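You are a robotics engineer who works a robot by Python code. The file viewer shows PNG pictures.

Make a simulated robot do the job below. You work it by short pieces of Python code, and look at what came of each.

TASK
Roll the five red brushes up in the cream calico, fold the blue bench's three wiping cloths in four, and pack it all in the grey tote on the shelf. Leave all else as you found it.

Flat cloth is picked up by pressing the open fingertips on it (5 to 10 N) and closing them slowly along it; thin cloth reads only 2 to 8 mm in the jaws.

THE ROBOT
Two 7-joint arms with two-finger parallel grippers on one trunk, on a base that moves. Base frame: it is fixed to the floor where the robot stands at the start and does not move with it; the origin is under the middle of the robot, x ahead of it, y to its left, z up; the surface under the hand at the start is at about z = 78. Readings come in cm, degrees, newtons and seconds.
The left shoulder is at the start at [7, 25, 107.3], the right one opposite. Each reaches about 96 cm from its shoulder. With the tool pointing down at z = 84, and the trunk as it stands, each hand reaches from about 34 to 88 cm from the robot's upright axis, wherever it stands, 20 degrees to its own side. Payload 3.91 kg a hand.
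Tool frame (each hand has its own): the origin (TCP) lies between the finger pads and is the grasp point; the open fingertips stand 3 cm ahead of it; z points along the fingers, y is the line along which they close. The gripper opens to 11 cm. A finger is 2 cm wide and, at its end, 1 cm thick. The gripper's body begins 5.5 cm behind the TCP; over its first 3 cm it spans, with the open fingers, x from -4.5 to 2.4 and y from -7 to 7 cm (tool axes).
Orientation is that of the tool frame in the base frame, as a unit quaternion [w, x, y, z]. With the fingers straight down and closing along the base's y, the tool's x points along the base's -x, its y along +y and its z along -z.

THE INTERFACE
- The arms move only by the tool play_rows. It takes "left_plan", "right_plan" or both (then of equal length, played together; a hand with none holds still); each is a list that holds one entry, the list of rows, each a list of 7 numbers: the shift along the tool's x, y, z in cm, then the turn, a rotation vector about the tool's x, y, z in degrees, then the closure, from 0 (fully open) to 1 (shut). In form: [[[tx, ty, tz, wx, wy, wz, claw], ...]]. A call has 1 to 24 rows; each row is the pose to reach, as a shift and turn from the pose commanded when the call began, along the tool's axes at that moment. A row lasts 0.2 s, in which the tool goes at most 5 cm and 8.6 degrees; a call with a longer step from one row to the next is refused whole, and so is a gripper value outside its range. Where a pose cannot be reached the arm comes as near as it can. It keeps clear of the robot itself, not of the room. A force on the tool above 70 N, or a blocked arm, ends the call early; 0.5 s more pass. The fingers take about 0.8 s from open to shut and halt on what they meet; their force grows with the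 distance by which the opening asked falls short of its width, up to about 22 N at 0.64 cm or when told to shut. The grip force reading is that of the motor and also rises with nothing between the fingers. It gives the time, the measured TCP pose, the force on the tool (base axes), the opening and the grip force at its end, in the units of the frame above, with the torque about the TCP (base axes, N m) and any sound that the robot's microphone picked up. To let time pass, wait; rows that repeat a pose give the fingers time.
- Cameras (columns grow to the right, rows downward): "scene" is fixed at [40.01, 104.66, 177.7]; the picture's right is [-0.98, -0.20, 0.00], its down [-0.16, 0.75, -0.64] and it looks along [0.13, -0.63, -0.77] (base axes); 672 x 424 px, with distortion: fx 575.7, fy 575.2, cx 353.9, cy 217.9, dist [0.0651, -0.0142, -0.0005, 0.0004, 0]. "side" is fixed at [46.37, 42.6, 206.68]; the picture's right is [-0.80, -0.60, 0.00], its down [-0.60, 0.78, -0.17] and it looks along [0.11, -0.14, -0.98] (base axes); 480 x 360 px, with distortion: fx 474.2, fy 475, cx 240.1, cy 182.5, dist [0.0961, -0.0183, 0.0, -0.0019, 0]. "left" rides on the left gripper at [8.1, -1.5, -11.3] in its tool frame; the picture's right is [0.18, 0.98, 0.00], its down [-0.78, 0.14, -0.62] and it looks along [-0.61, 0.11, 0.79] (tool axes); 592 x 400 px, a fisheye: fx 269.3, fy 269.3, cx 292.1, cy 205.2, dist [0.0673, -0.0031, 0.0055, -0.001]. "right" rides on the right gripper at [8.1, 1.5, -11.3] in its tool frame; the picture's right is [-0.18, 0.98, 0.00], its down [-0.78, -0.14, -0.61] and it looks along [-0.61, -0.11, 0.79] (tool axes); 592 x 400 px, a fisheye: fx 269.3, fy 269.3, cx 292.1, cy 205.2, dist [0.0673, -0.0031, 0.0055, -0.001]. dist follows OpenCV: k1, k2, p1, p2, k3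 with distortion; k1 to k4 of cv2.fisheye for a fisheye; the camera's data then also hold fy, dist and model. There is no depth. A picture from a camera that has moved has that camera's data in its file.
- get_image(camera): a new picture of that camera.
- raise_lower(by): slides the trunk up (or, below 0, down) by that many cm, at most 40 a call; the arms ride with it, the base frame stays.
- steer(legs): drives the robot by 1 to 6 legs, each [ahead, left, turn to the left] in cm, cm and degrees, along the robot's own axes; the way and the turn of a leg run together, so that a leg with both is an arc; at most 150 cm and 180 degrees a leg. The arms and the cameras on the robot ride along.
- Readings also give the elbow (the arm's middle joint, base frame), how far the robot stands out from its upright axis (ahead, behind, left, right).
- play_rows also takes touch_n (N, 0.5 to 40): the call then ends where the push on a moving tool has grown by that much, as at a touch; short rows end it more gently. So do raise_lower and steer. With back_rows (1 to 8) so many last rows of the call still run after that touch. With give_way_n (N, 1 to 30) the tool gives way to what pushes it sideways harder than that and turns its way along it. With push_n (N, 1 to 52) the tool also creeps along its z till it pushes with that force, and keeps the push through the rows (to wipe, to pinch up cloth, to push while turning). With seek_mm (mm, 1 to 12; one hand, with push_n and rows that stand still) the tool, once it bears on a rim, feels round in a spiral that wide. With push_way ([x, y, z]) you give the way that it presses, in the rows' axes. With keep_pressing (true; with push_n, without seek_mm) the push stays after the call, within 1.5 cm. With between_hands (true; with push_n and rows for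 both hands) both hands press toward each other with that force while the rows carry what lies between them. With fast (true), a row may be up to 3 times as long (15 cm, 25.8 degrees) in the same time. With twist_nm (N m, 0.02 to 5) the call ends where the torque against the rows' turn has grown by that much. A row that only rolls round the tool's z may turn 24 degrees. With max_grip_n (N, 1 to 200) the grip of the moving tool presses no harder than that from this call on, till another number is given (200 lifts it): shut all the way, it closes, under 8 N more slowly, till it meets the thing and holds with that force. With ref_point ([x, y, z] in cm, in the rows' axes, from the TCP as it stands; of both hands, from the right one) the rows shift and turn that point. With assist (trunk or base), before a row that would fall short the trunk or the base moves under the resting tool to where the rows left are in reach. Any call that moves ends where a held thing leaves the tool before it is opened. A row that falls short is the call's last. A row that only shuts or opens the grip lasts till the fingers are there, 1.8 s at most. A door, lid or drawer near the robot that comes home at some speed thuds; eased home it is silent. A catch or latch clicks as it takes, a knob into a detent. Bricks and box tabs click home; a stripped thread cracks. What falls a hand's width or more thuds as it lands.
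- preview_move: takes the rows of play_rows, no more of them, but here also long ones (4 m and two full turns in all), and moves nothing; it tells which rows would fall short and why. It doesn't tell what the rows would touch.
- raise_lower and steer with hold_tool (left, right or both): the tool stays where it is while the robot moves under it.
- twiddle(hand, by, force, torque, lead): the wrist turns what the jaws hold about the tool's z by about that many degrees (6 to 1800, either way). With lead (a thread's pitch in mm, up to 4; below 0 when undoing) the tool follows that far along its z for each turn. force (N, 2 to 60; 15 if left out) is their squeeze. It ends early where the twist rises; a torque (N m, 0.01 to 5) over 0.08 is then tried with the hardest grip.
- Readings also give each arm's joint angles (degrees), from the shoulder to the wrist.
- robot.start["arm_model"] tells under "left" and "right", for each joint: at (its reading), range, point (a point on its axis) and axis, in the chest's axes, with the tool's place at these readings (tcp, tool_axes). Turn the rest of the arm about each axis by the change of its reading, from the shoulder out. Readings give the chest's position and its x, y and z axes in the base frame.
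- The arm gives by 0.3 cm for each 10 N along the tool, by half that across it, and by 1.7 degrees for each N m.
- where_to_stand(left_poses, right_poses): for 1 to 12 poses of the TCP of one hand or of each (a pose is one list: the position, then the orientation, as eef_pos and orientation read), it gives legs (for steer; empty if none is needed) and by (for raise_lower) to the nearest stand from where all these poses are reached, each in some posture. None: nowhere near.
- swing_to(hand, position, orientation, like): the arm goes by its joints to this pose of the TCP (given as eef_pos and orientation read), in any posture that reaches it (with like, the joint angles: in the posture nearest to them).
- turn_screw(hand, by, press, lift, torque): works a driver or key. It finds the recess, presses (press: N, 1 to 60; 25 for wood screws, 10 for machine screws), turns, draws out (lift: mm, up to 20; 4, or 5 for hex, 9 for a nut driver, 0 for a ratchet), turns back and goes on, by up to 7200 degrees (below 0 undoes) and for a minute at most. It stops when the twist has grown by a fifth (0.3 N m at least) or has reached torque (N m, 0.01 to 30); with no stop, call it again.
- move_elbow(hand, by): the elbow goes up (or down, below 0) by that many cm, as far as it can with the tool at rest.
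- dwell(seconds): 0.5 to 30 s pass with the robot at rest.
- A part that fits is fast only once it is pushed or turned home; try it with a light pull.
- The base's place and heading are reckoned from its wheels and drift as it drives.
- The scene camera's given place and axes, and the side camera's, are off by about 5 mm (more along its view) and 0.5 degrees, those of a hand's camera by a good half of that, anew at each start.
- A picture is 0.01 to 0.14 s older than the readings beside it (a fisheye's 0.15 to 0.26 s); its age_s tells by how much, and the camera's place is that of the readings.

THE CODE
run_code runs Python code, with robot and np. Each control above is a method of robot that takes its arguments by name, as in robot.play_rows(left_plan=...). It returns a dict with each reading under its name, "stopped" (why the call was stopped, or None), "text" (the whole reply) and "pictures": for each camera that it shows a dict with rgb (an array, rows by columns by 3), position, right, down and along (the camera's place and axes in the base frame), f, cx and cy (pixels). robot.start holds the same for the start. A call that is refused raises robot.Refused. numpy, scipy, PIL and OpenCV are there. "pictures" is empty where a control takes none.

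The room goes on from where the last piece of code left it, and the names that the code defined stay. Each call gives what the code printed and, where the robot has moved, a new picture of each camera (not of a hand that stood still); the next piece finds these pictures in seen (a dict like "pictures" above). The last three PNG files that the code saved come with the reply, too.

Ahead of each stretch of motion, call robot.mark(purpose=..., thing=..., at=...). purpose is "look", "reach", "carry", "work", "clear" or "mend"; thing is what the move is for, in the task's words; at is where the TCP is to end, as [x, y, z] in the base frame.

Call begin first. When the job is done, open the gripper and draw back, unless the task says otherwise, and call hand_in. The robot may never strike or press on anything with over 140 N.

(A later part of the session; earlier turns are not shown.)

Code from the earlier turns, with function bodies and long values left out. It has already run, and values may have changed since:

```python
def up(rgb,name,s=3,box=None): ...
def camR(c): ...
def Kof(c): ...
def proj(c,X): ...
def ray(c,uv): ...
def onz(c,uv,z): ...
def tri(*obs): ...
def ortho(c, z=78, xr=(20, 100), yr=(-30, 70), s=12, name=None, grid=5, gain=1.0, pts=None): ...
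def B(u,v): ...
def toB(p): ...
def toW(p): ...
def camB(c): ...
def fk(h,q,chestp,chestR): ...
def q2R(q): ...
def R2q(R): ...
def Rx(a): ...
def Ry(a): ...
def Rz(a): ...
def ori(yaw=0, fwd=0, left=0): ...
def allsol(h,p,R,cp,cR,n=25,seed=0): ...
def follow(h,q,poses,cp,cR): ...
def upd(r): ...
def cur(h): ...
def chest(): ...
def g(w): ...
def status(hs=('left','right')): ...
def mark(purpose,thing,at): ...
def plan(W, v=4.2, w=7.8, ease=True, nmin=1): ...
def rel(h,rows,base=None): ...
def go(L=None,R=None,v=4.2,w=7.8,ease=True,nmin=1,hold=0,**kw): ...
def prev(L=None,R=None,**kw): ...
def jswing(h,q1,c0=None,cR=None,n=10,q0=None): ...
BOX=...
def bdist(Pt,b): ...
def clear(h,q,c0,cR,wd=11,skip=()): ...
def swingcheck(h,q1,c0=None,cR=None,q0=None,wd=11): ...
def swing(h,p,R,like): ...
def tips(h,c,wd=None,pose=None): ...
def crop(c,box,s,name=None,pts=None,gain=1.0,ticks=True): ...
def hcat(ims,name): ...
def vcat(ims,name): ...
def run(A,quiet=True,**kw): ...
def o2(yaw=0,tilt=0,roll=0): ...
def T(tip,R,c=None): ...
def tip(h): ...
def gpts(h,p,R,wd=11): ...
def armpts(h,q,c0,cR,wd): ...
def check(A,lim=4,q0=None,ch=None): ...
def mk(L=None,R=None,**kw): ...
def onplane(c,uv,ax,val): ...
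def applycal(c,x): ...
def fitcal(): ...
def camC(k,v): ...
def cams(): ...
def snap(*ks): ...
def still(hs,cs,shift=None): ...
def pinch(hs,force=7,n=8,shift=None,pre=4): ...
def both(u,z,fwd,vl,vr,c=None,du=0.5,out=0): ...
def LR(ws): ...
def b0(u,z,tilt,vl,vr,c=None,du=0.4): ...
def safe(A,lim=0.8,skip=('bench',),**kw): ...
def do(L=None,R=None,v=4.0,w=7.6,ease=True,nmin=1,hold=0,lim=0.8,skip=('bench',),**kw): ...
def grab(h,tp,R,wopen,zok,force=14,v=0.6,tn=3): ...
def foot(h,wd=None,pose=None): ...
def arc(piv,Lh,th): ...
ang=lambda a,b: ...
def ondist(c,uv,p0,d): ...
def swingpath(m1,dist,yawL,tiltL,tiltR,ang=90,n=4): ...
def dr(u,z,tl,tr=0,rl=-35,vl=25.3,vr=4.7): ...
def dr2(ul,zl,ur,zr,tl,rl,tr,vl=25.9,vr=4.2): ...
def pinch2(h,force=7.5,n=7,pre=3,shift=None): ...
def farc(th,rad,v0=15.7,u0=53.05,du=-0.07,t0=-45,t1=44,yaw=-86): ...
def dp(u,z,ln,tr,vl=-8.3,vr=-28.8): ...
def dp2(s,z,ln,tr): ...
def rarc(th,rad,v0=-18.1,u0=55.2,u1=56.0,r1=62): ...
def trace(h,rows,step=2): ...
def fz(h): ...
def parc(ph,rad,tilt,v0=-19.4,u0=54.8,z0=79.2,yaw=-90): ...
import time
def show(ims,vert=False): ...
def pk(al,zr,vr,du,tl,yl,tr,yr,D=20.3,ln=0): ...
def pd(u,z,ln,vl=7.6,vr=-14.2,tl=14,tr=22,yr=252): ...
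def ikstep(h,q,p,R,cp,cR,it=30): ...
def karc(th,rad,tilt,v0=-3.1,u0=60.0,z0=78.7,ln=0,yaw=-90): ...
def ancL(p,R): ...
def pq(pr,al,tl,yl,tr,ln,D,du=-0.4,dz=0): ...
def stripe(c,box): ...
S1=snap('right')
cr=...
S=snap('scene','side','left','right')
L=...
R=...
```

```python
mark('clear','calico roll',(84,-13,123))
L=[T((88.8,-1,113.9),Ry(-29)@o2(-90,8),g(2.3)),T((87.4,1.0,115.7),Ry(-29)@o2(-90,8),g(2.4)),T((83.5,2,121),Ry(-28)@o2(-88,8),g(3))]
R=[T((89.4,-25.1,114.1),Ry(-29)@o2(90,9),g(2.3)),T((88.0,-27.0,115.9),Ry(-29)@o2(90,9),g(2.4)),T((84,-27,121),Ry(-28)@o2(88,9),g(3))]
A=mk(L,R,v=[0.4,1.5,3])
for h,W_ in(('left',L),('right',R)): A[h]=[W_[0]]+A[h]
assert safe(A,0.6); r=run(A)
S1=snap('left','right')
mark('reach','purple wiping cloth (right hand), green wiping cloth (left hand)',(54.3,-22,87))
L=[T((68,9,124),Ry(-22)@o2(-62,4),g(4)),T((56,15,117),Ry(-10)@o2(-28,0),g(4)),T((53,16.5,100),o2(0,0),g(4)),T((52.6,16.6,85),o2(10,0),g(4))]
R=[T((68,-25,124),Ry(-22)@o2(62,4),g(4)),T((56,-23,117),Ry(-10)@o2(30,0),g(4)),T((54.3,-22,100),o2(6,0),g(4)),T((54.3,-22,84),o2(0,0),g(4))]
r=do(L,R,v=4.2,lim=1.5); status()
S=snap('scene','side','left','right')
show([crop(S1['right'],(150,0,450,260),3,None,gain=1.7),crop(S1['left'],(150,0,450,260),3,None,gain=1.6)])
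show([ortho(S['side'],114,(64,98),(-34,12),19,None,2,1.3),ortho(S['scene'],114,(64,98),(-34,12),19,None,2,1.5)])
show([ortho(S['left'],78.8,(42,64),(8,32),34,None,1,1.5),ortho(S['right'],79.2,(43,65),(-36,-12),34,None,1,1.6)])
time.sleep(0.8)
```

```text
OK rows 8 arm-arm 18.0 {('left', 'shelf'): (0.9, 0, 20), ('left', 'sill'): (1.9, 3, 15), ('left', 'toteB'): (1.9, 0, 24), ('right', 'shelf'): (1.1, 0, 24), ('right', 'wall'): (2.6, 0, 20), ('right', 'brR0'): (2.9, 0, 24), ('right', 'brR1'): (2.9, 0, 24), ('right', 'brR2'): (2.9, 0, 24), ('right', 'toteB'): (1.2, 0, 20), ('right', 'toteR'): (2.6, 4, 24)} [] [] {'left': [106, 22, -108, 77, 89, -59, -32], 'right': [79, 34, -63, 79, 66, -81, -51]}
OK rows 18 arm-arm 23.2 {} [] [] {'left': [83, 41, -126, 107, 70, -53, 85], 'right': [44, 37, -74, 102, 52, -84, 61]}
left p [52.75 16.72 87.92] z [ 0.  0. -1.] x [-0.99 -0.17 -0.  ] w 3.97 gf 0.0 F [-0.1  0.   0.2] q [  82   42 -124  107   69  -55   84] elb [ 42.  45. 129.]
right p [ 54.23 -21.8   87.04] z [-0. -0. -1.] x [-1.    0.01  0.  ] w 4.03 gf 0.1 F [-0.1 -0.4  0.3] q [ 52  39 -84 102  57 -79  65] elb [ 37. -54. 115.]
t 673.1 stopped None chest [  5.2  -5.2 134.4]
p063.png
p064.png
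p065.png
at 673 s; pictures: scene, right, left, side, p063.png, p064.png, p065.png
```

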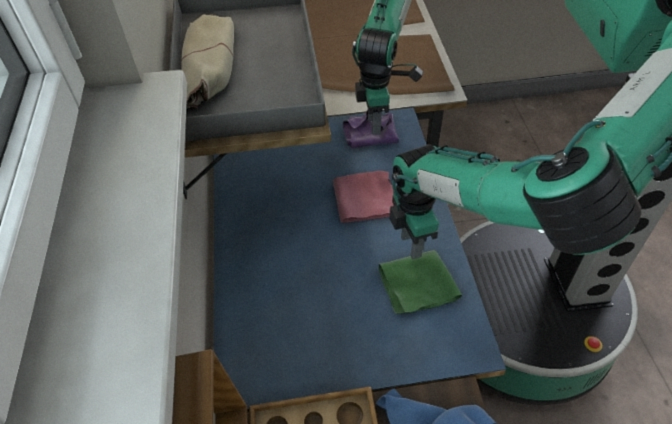

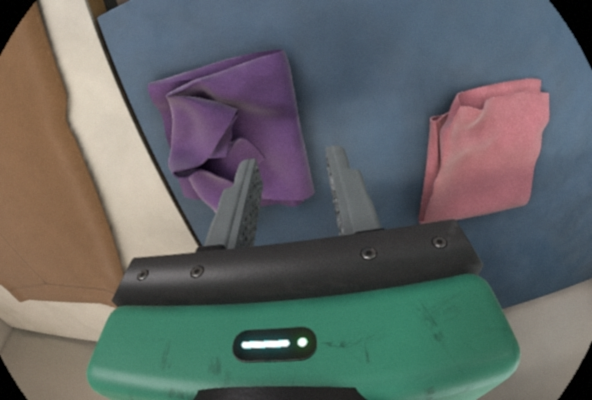

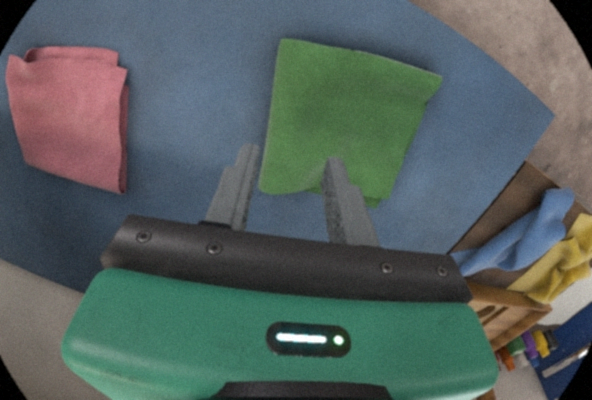

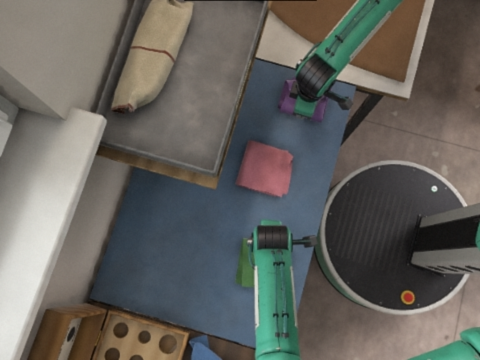

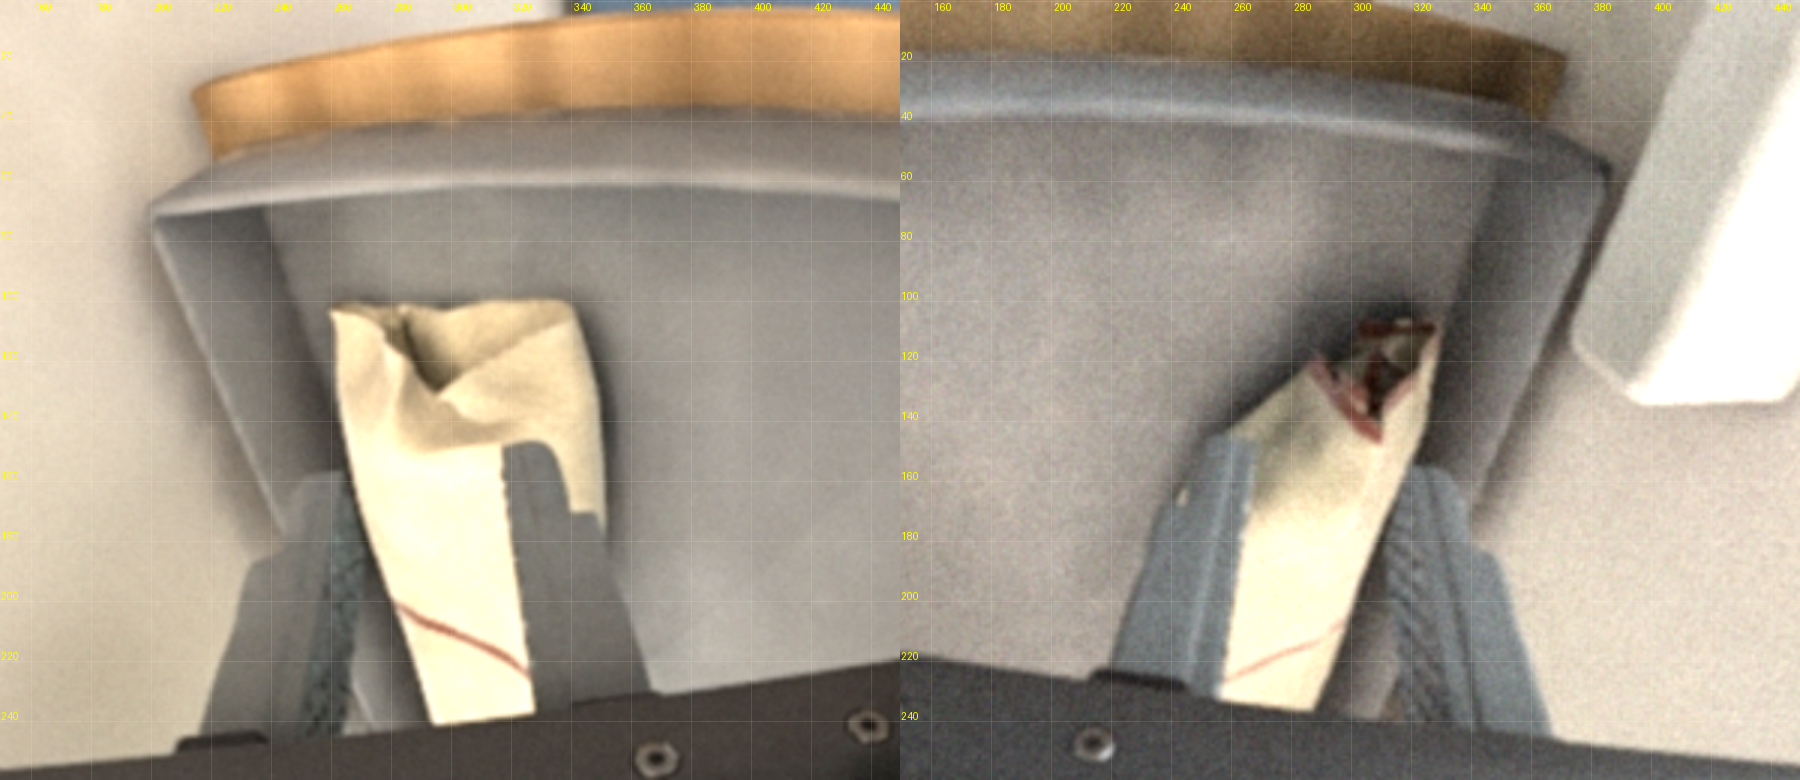

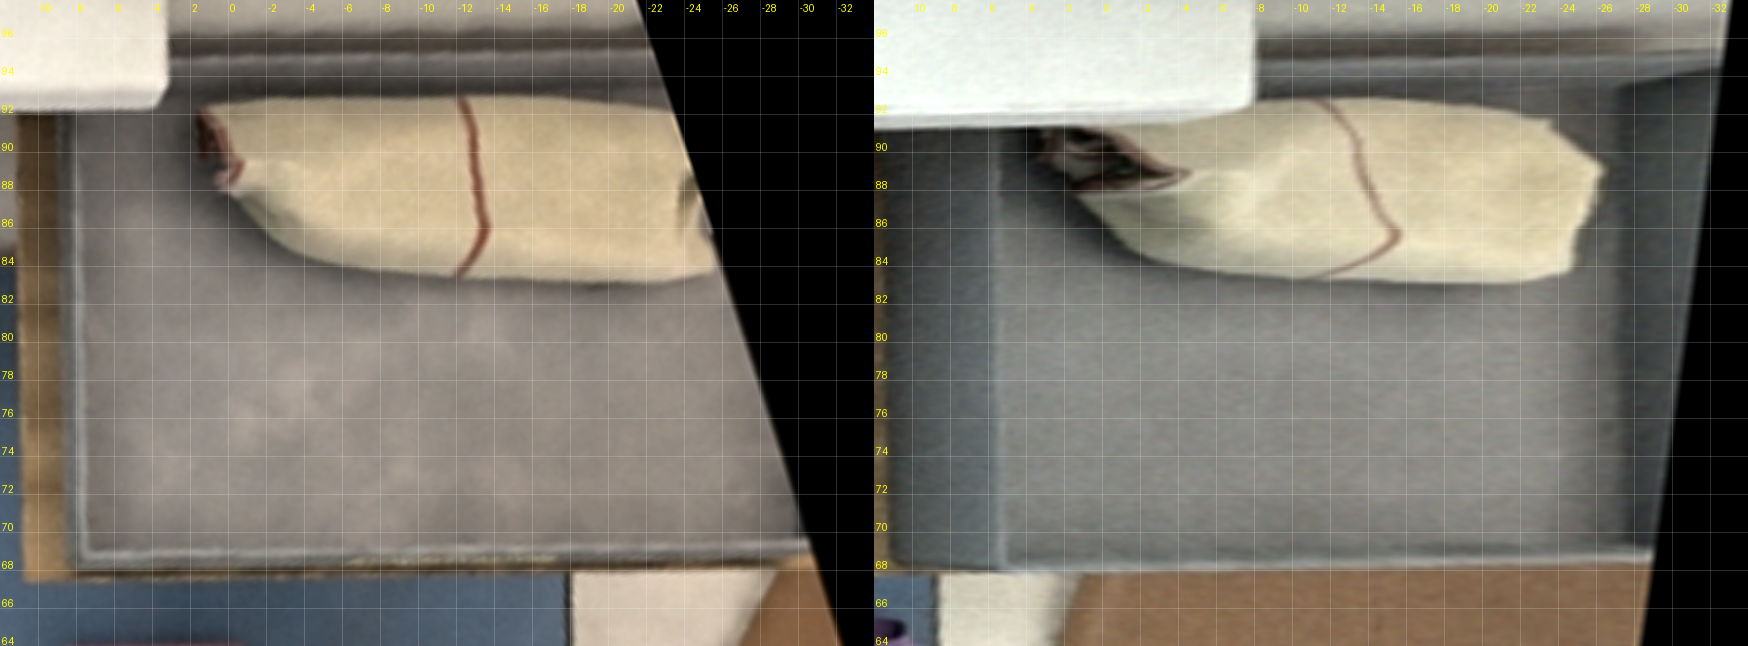

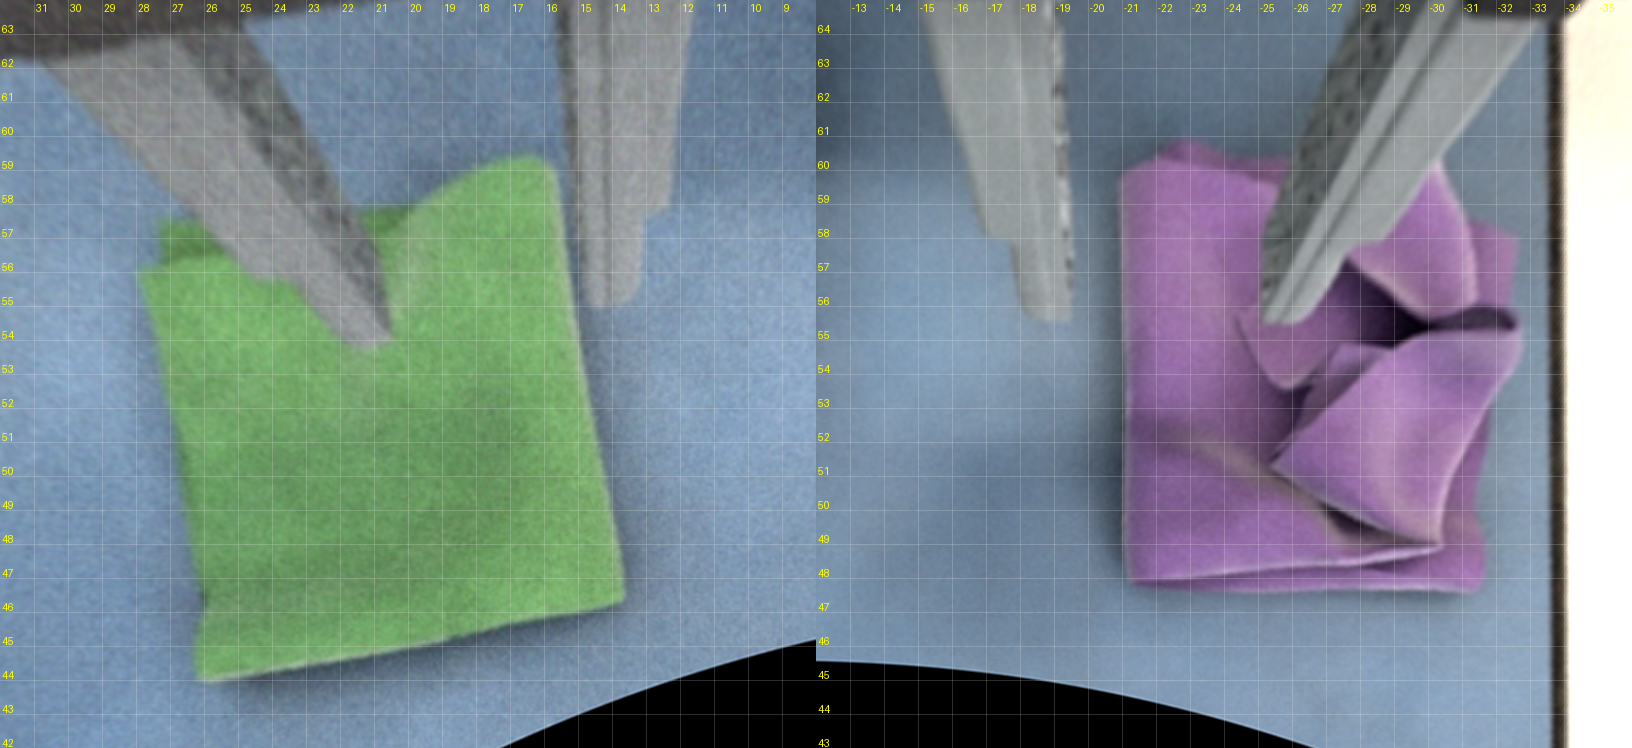

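```python
r=do(None,[T((54.0,-22.05,79.9),o2(0,0),g(3.8))],v=2.5)
mark('work','pinch purple wiping cloth at its spine',(54,-22.7,81.3))
r=pinch2('right',6.0+max(-1,min(2,fz('right'))),4,pre=2,shift=[0,-0.7,0]); status(['right']); print(tip('right'))
S1=snap('right')
mark('carry','purple wiping cloth',(54,-26,97))
r=do(None,[T((54,-24.5,85),o2(0,0),1.0),T((54,-26,94),o2(0,4),1.0)],v=2.0,hold=2); status(['right'])
S=snap('scene','side','left','right')
show([crop(S1['right'],(160,60,400,250),3.6,None,gain=1.7),crop(S['right'],(160,60,400,250),3.6,None,gain=1.7)])
show([crop(S['scene'],(330,50,430,160),7,None,gain=1.7),crop(S['left'],(0,0,200,200),4,None,gain=1.6)])
time.sleep(0.8)
```

```text
OK rows 3 arm-arm 26.9 {} [] [] {'right': [49, 37, -85, 97, 54, -75, 64]}
right p [ 54.05 -22.67  82.19] z [ 0.  0. -1.] x [-1. -0. -0.] w 0.25 gf 10.3 F [0.6 1.  4.3] q [ 48  38 -85  97  54 -74  62] elb [ 36. -53. 113.]
t 676.0 stopped None chest [  5.2  -5.2 134.4]
[ 54.05 -22.66  79.19]
OK rows 11 arm-arm 28.2 {} [] [] {'right': [57, 48, -79, 115, 61, -85, 66]}
right p [ 53.76 -26.06  96.74] z [ 0.06 -0.   -1.  ] x [-1.    0.   -0.06] w 0.23 gf 9.3 F [ 0.3 -0.4 -0.1] q [ 56  48 -79 115  60 -85  66] elb [ 35. -59. 119.]
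t 679.1 stopped None chest [  5.2  -5.3 134.5]
p066.png
p067.png
at 680 s; pictures: scene, right, side, p066.png, p067.png
```

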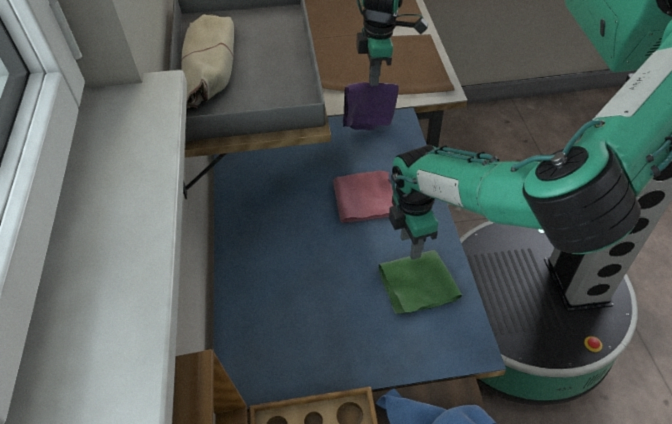

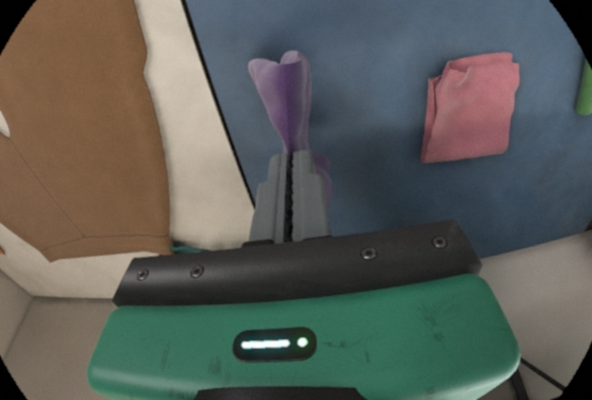

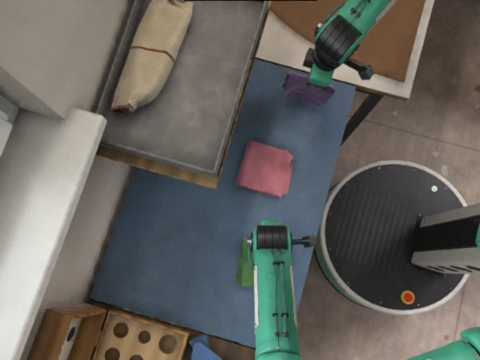

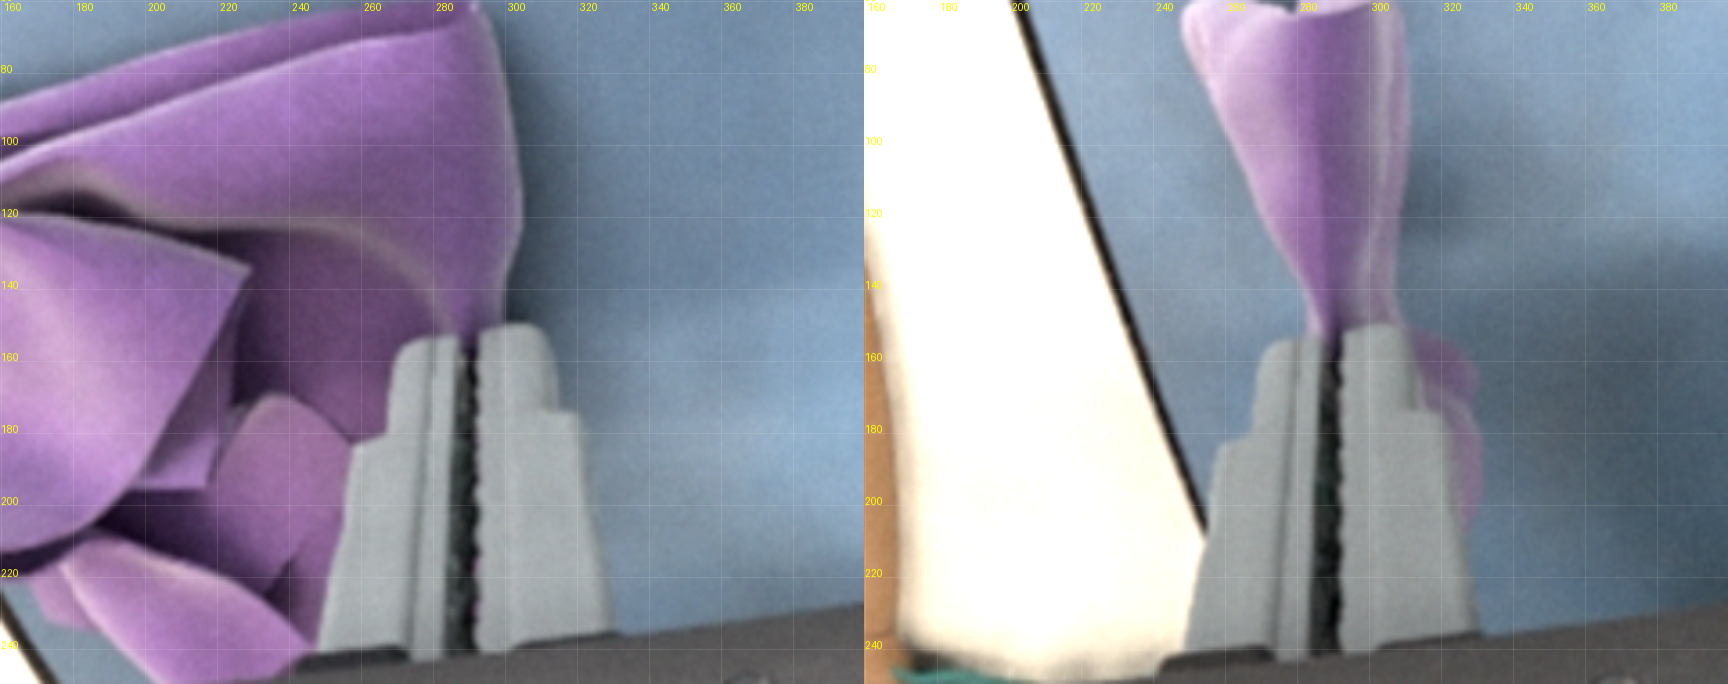

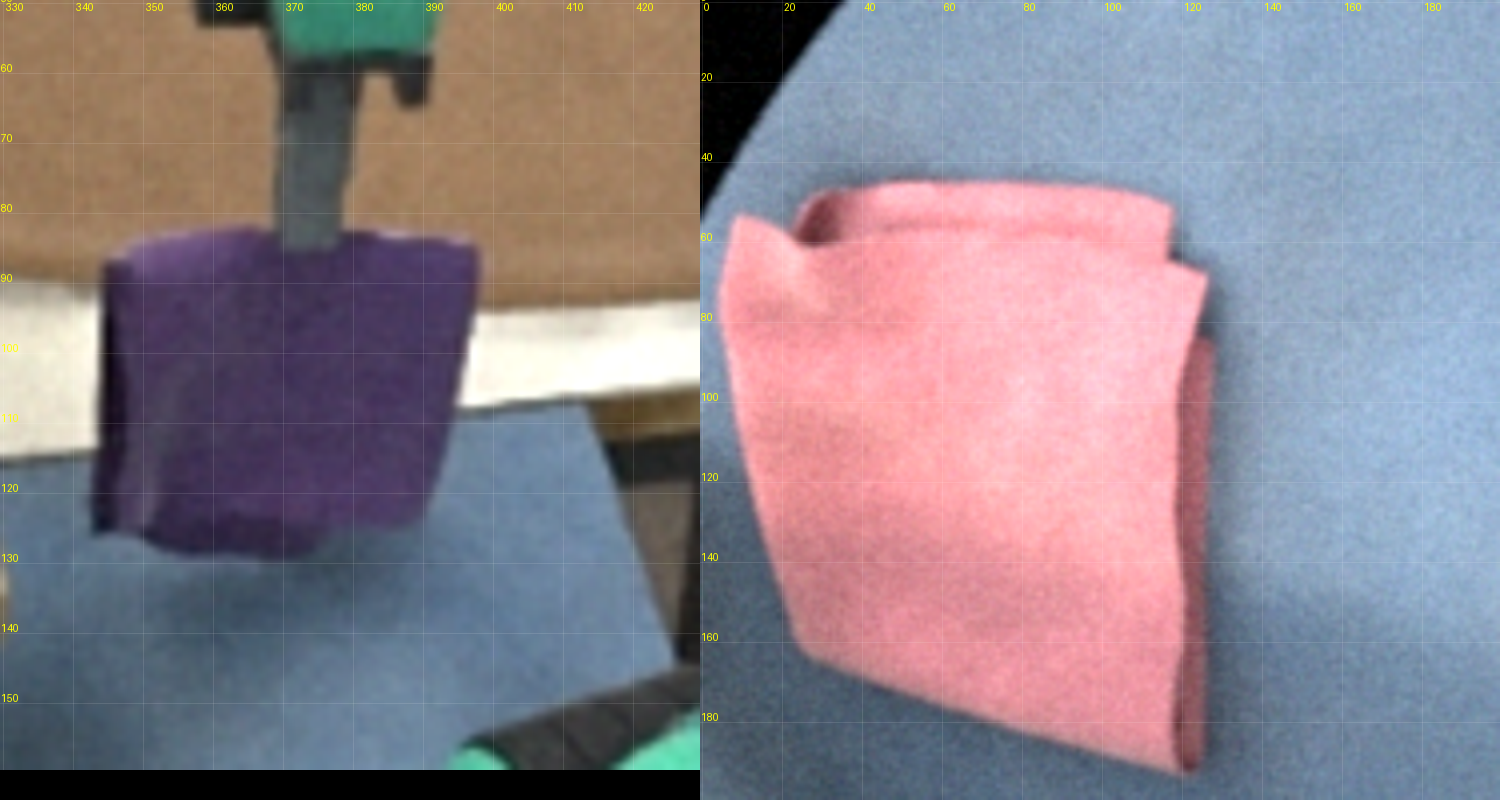

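```python
mark('carry','purple wiping cloth into the grey tote',(75,-13,129))
W=[T((54.5,-23,116),o2(0,10),1.0),T((57.5,-18,131),o2(0,18),1.0),T((68,-14.5,132.5),o2(0,20),1.0),T((75.8,-12.5,126.5),o2(0,16),1.0)]
r=do(None,W,v=3.0,hold=2,lim=1.5); status(['right'])
S=snap('scene','side','left','right')
show([crop(S['right'],(100,0,480,260),2.4,None,gain=1.7),crop(S['scene'],(220,0,340,110),6,None,gain=1.7),crop(S['side'],(170,0,290,110),4,None,gain=1.4)])
time.sleep(0.8)
```

```text
OK rows 23 arm-arm 30.8 {} [] [] {'right': [92, 19, -72, 79, 74, -100, 56]}
right p [ 74.82 -12.6  129.64] z [ 0.28  0.   -0.96] x [-0.96  0.   -0.28] w 0.23 gf 9.7 F [-0.2 -0.2  0.4] q [ 98  21 -81  80  81 -94  58] elb [ 49. -43. 140.]
t 685.5 stopped None chest [  5.3  -5.2 134.5]
p068.png
at 686 s; pictures: scene, right, side
```

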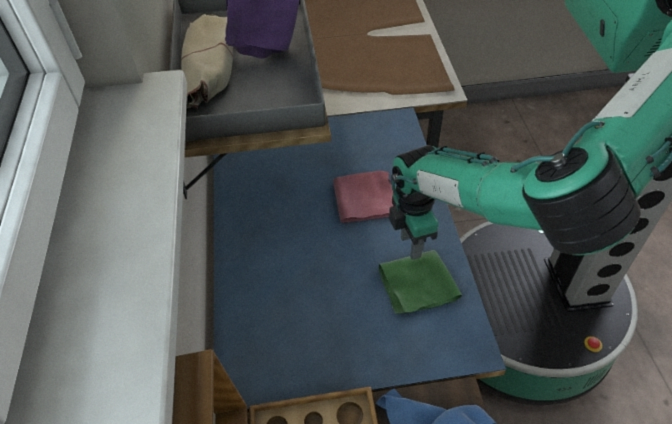

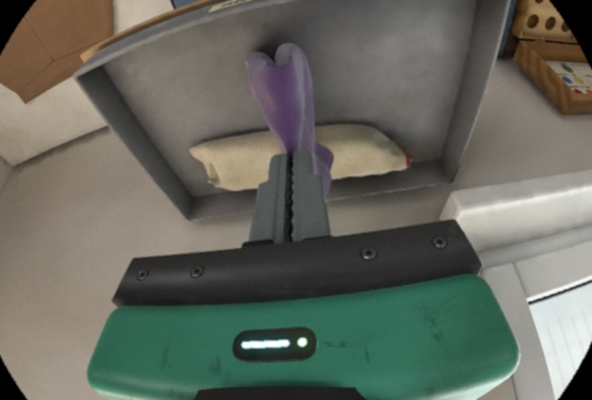

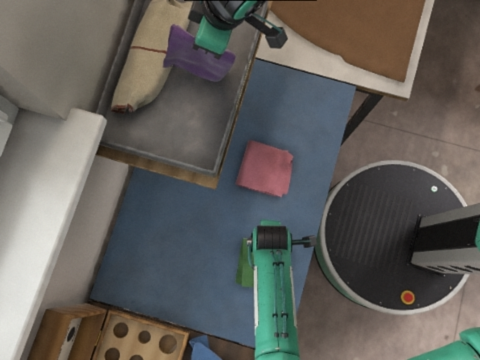

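```python
print(tri((S['scene'],(289,50)),(S['side'],(219,82))),tri((S['scene'],(228,44)),(S['side'],(164,64))))
W=[T((75.9,-13.5,125.3),o2(0,5),1.0),T((75.9,-20,119),Rx(6)@o2(0,2),1.0),T((75.9,-25,115.3),Rx(10)@o2(0,1),1.0),T((75.9,-27.2,114.0),Rx(10)@o2(0,1),1.0)]
mark('carry','purple wiping cloth into the grey tote',(75.9,-27.7,117))
r=do(None,W,v=1.8,lim=0.6,skip=('bench',)); status(['right'])
S=snap('scene','side','left','right')
show([crop(S['right'],(180,0,560,260),2.4,None,gain=1.7),crop(S['scene'],(220,0,340,110),6,None,gain=1.7),crop(S['side'],(170,0,290,110),4,None,gain=1.4)])
time.sleep(0.8)
```

```text
(array([ 72.99, -10.33, 114.73]), [0.22, 0.22]) (array([ 83.88,  -9.49, 117.59]), [0.31, 0.31])
OK rows 13 arm-arm 35.2 {('right', 'shelf'): (2.0, 12, 20), ('right', 'toteR'): (2.4, 12, 21)} [] [] {'right': [85, 36, -79, 75, 91, -89, 39]}
right p [ 75.85 -27.82 116.94] z [ 0.02  0.17 -0.98] x [-1.    0.01 -0.02] w 0.21 gf 9.7 F [-0.2 -0.   0.6] q [ 85  36 -79  76  91 -89  39] elb [ 45. -52. 132.]
t 688.7 stopped None chest [  5.3  -5.2 134.4]
p069.png
at 689 s; pictures: scene, right, side
```

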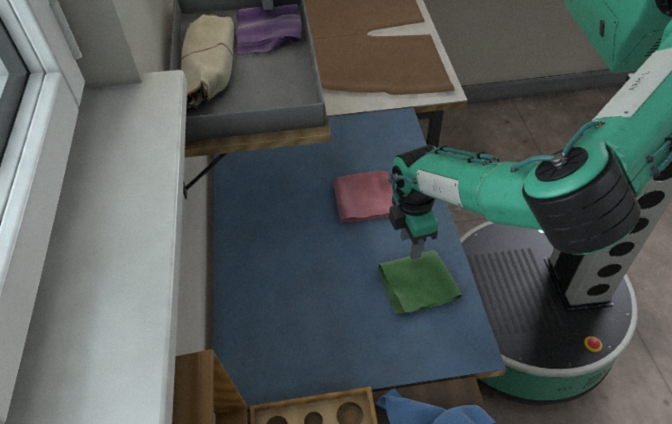

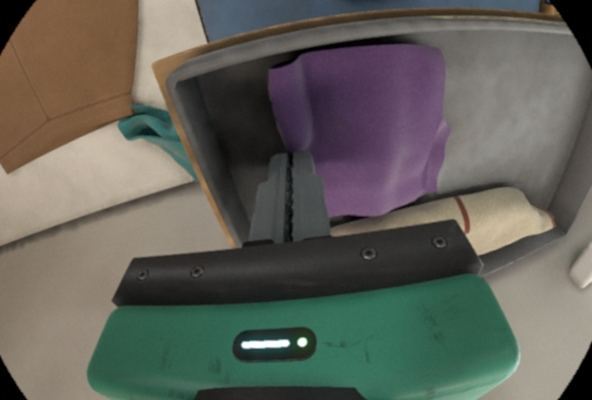

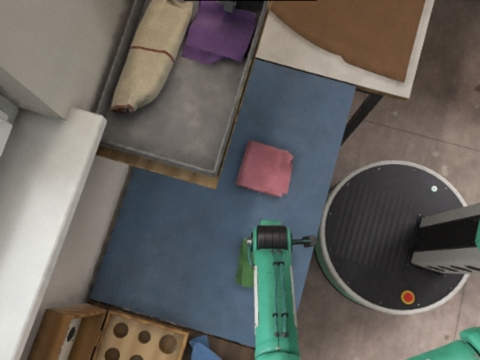

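```python
show([ortho(S['right'],113,(66,88),(-34,-10),34,None,1,1.8),ortho(S['side'],113,(66,88),(-34,-10),34,None,1,1.4)])
print(np.round(onz(S['right'],(176,82),116.2),1),np.round(onz(S['right'],(200,160),116.2),1))
time.sleep(0.8)
```

```text
p070.png
[ 69.  -31.5 116.2] [ 72.9 -31.7 116.2]
at 689 s; pictures: p070.png
```

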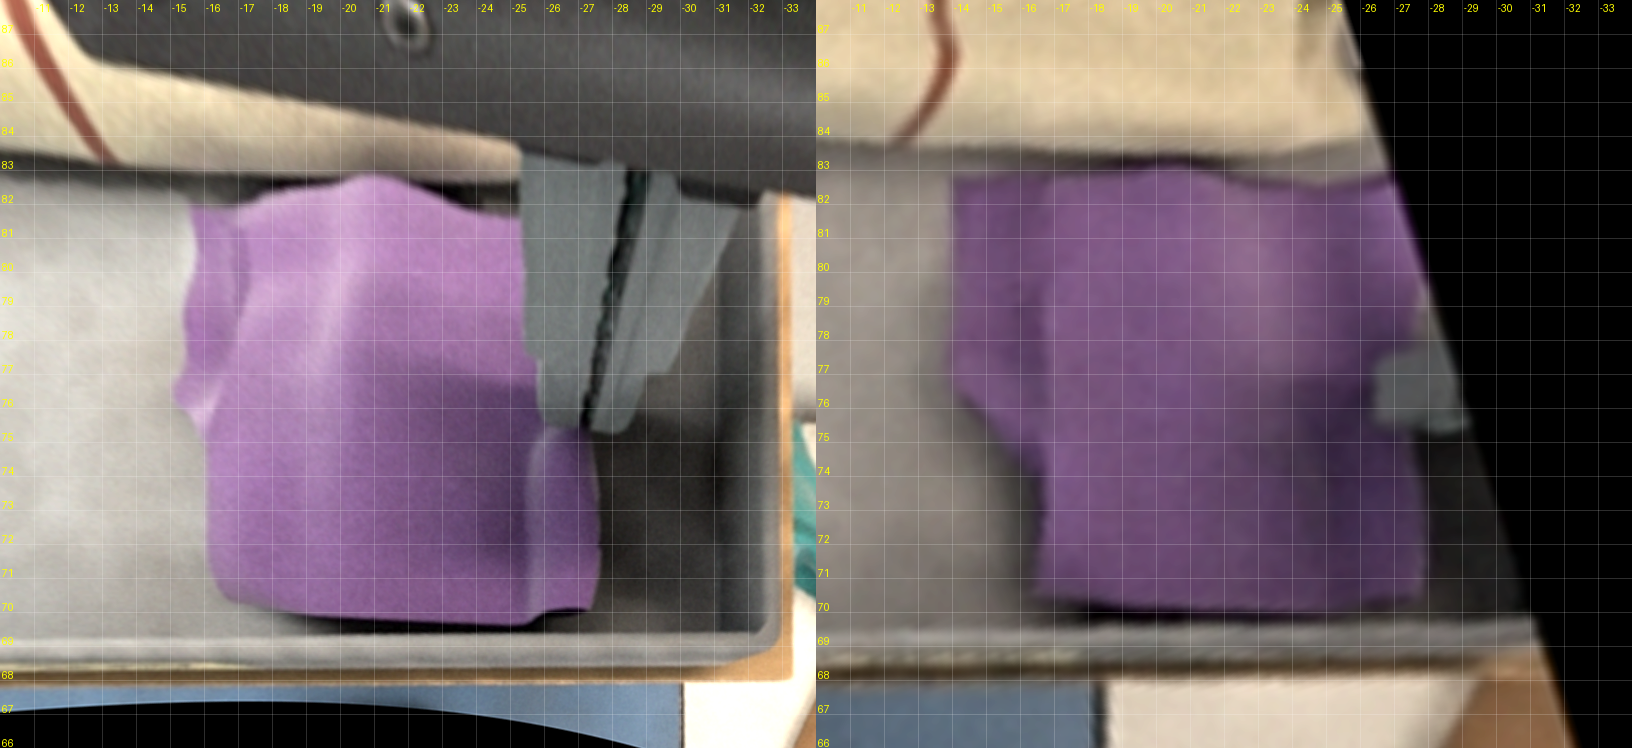

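```python
W=[T((75.9,-29.0,113.3),o2(0,1),1.0),T((75.9,-28.9,113.3),o2(0,1),g(1.4)),T((75.9,-29.0,116.5),o2(0,1),g(1.4)),T((74,-28,122),o2(2,6),g(3))]
mark('clear','purple wiping cloth',(74,-28,125))
r=do(None,W,v=[1.2,0.25,2,3],lim=0.3)
S1=snap('right','scene')
mark('reach','pink wiping cloth, its spine',(64.6,-3.6,84))
W=[T((59,-20,121),Ry(-12)@o2(35,0),g(3.8)),T((54,-10,106),Ry(-12)@o2(70,4),g(3.8)),T((58,-4.5,88),Ry(-16)@o2(90,8),g(3.8)),T((64.4,-3.6,81.3),Ry(-4)@o2(90,6),g(3.8))]
r=do(None,W,v=4.0,lim=1.0); status(['right'])
S=snap('scene','side','left','right')
show([ortho(S1['right'],112.6,(66,88),(-34,-10),30,None,1,1.8),crop(S['scene'],(165,0,335,130),5,None,gain=1.6)])
show([ortho(S['right'],79.2,(50,70),(-14,6),34,None,1,1.6),ortho(S['side'],112.6,(66,96),(-34,10),22,None,2,1.4)])
time.sleep(0.8)
```

```text
NOT OK rows 7 arm-arm 37.6 {('right', 'shelf'): (1.5, 1, 24), ('right', 'toteR'): (-0.1, 3, 20)} [] [] {'right': [93, 36, -81, 82, 87, -97, 43]}
Traceback (most recent call last):
  File "code248", line 3, in <module>
    r=do(None,W,v=[1.2,0.25,2,3],lim=0.3)
  File "code52", line 26, in do
    if not safe(A,lim,skip): raise RuntimeError('path check failed')
                             ^^^^^^^^^^^^^^^^^^^^^^^^^^^^^^^^^^^^^^^
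RuntimeError: path check failed
at 689 s; pictures: none, as the robot has not moved
```

```python
import inspect
status(['left','right'])
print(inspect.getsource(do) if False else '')
S=snap('scene','side','left','right')
show([crop(S['scene'],(0,0,672,424),1.5), crop(S['right'],(0,0,592,400),1.5)])
print(BOX)
```

```text
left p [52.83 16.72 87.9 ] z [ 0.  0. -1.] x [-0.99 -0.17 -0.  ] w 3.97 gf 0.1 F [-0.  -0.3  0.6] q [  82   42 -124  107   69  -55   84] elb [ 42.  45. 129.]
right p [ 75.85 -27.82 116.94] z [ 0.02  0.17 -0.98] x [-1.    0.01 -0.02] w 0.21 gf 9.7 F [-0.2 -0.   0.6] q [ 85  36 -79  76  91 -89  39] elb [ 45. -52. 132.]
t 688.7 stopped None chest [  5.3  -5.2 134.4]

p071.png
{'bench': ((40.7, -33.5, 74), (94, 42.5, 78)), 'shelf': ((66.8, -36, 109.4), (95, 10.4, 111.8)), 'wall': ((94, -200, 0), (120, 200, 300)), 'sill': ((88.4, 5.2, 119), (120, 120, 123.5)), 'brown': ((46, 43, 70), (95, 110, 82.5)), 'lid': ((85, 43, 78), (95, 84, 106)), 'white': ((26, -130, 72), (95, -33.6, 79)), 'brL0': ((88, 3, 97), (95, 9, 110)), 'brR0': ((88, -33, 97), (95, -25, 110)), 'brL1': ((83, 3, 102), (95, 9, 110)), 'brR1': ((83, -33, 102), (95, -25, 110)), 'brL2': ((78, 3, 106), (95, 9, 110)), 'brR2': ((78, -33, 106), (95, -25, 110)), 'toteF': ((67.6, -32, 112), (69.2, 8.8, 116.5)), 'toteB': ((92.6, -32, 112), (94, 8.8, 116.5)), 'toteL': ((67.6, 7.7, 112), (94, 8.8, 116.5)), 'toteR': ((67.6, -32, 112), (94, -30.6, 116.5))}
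at 689 s; pictures: p071.png
```

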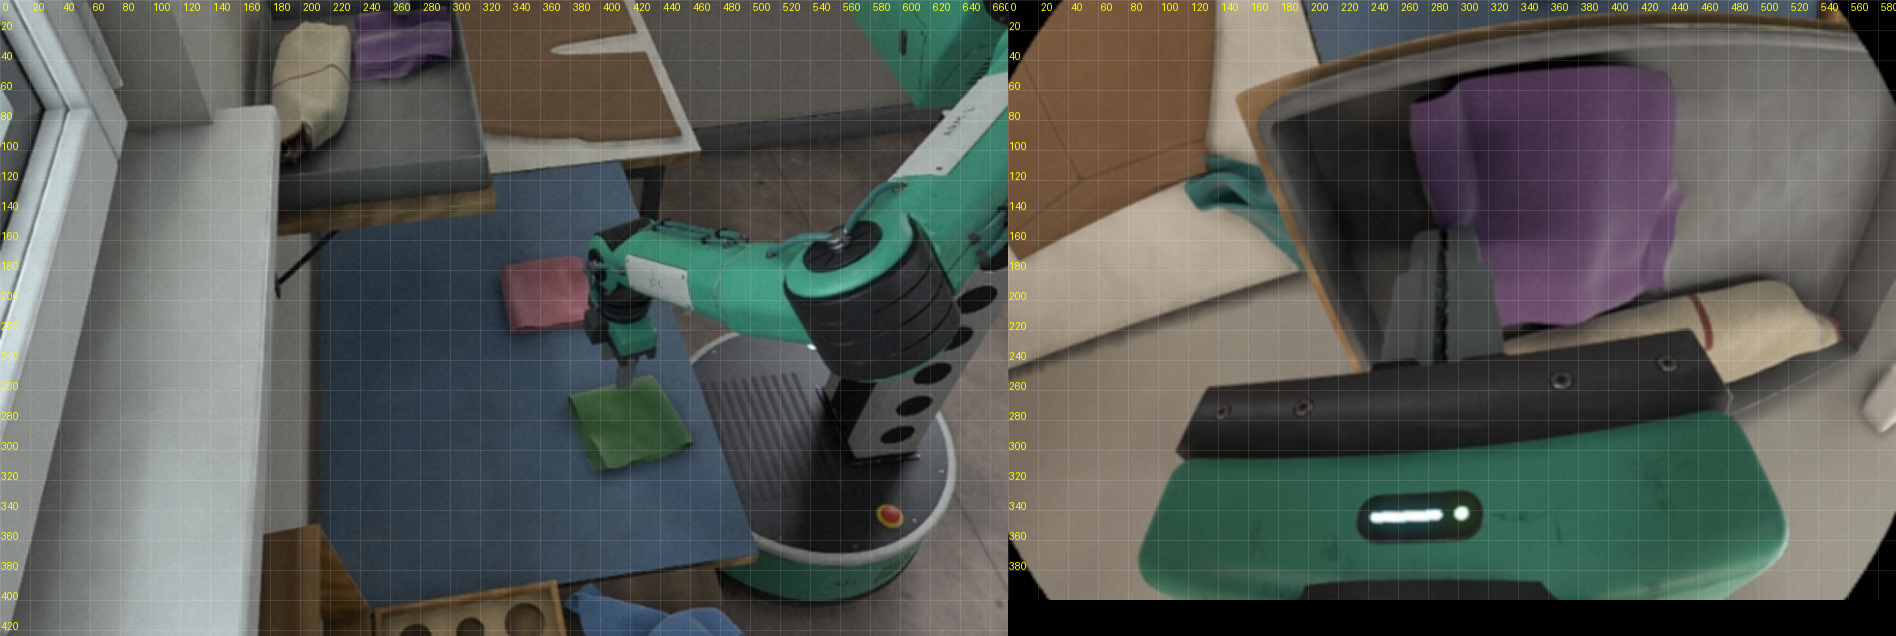

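```python
show([crop(S['side'],(0,0,480,360),2.5)])
```

```text
p072.png
at 689 s; pictures: p072.png
```

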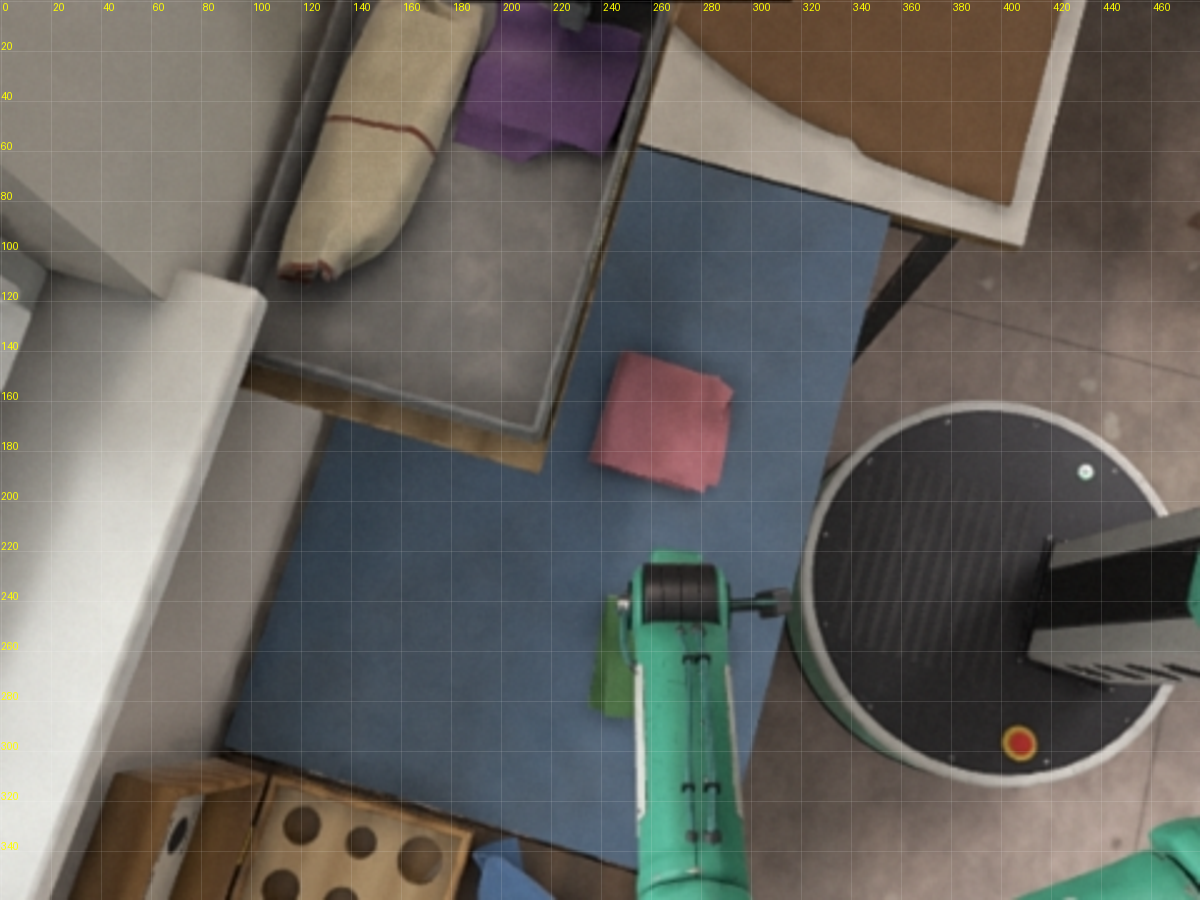

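```python
mark('carry','folded purple wiping cloth into the grey tote',(75.9,-28.1,116.3))
r=do(R=[T((75.9,-28.1,113.3),Rx(3)@o2(0,1),1.0)],v=1.0,lim=0.3)
status(['right'])
mark('clear','folded purple wiping cloth',(73.5,-26.5,125))
p,R=cur('right')
A={'right':[(p,R,g(1.4))]*2}
if safe(A,0.0): run(A)
status(['right'])
r=do(R=[T((75.6,-27.7,117),Rx(2)@o2(0,1),g(1.4)),T((73.5,-26.5,122),o2(0,2),g(1.6))],v=2.5,lim=0.0)
status(['right'])
S=snap('scene','side','right')
show([crop(S['side'],(100,0,300,150),4),crop(S['right'],(0,0,592,400),1.5)])
```

```text
OK rows 2 arm-arm 37.6 {('right', 'shelf'): (1.4, 1, 20), ('right', 'toteR'): (1.5, 1, 18)} [] [] {'right': [86, 34, -82, 75, 87, -92, 40]}
right p [ 75.86 -28.14 116.23] z [ 0.02  0.05 -1.  ] x [-1.   -0.   -0.02] w 0.23 gf 9.8 F [ 0.  -0.5  0.8] q [ 86  35 -82  76  87 -92  40] elb [ 46. -51. 132.]
t 690.2 stopped None chest [  5.3  -5.2 134.4]
OK rows 2 arm-arm 37.6 {('right', 'shelf'): (1.3, 0, 20), ('right', 'toteR'): (0.9, 0, 20)} [] [] {'right': [86, 34, -82, 75, 87, -92, 40]}
right p [ 75.9  -28.12 116.22] z [ 0.02  0.05 -1.  ] x [-1.   -0.   -0.02] w 1.43 gf 0.0 F [ 0.2 -0.4  0.3] q [ 86  34 -82  75  87 -92  40] elb [ 46. -51. 132.]
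t 691.0 stopped None chest [  5.3  -5.2 134.4]
OK rows 5 arm-arm 37.6 {('right', 'shelf'): (2.7, 0, 20), ('right', 'toteR'): (1.0, 0, 20)} [] [] {'right': [93, 34, -81, 80, 89, -100, 46]}
right p [ 73.34 -26.5  124.99] z [ 0.03  0.   -1.  ] x [-1.   -0.   -0.03] w 1.43 gf 0.1 F [-0.2  0.1  0.2] q [  93   34  -80   80   89 -100   46] elb [ 46. -51. 137.]
t 692.4 stopped None chest [  5.2  -5.2 134.7]
p073.png
at 692 s; pictures: scene, right, side, p073.png
```

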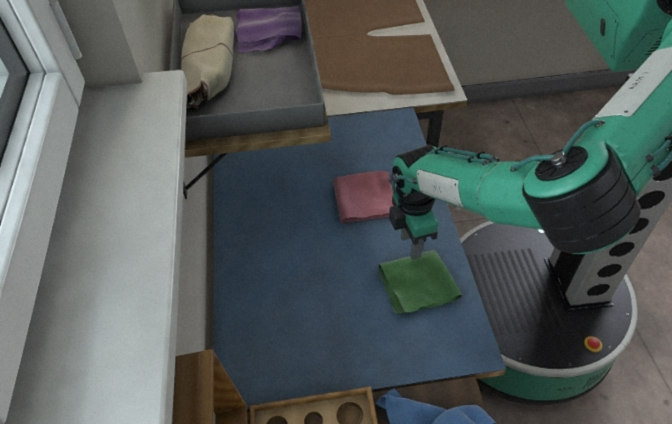

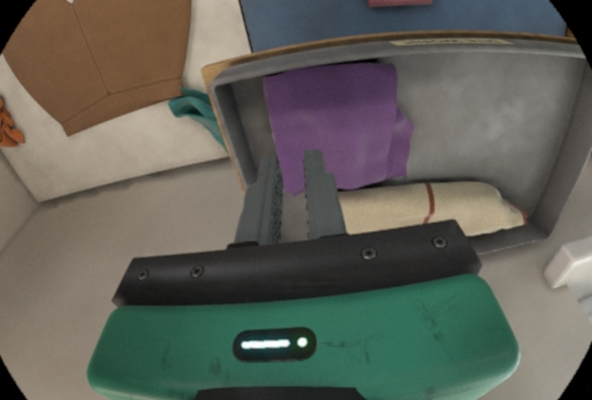

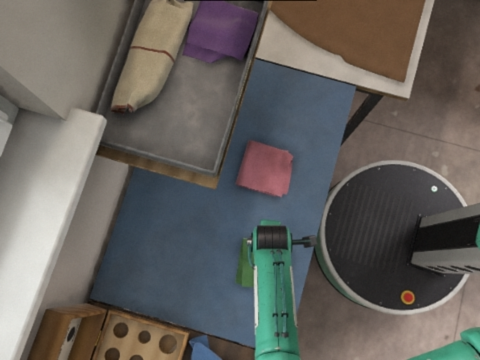

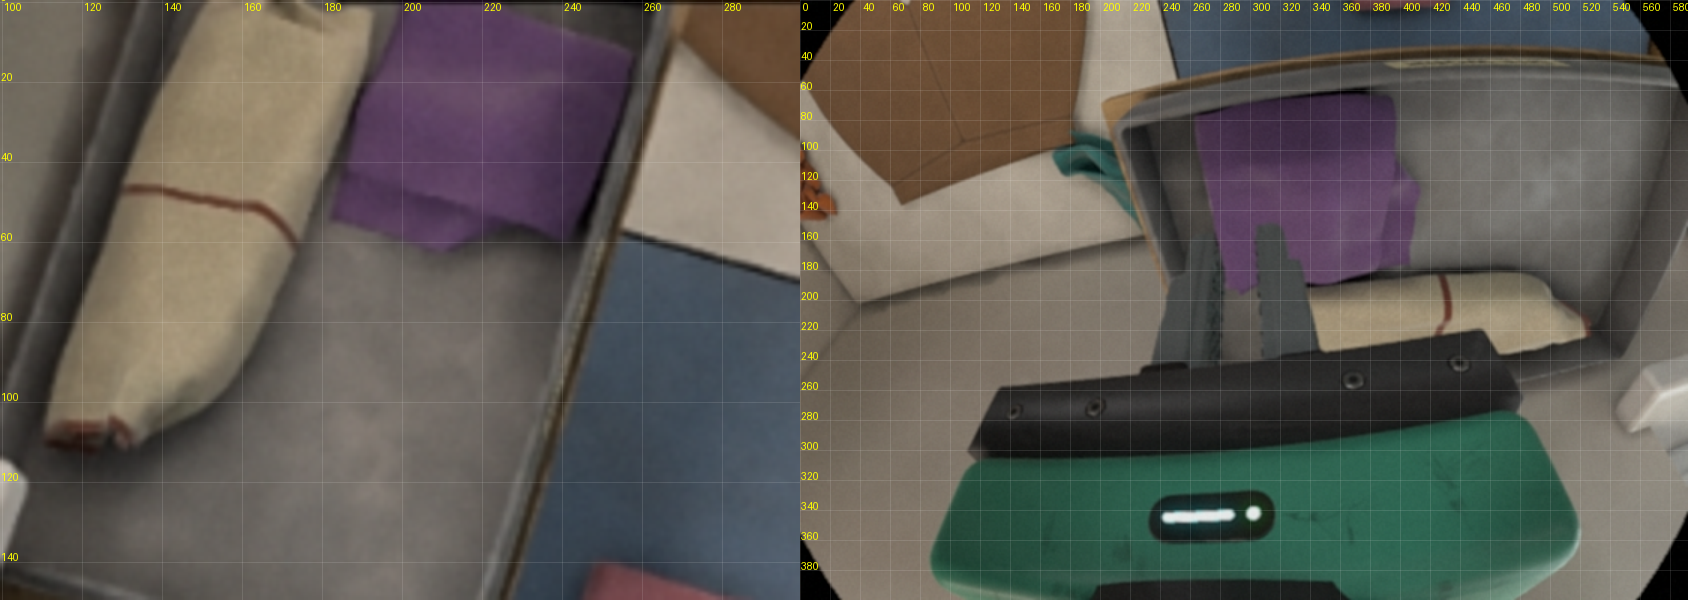

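```python
S=snap('scene','side','left','right')
show([ortho(S['side'],78.6,(44,72),(-16,10),22,None,2,1.3),ortho(S['scene'],78.6,(44,72),(-16,10),22,None,2,1.3)])
show([ortho(S['side'],112.3,(64,96),(-34,12),16,None,2,1.3),ortho(S['right'],112.3,(64,96),(-34,12),16,None,2,1.3)])
```

```text
p074.png
p075.png
at 692 s; pictures: p074.png, p075.png
```

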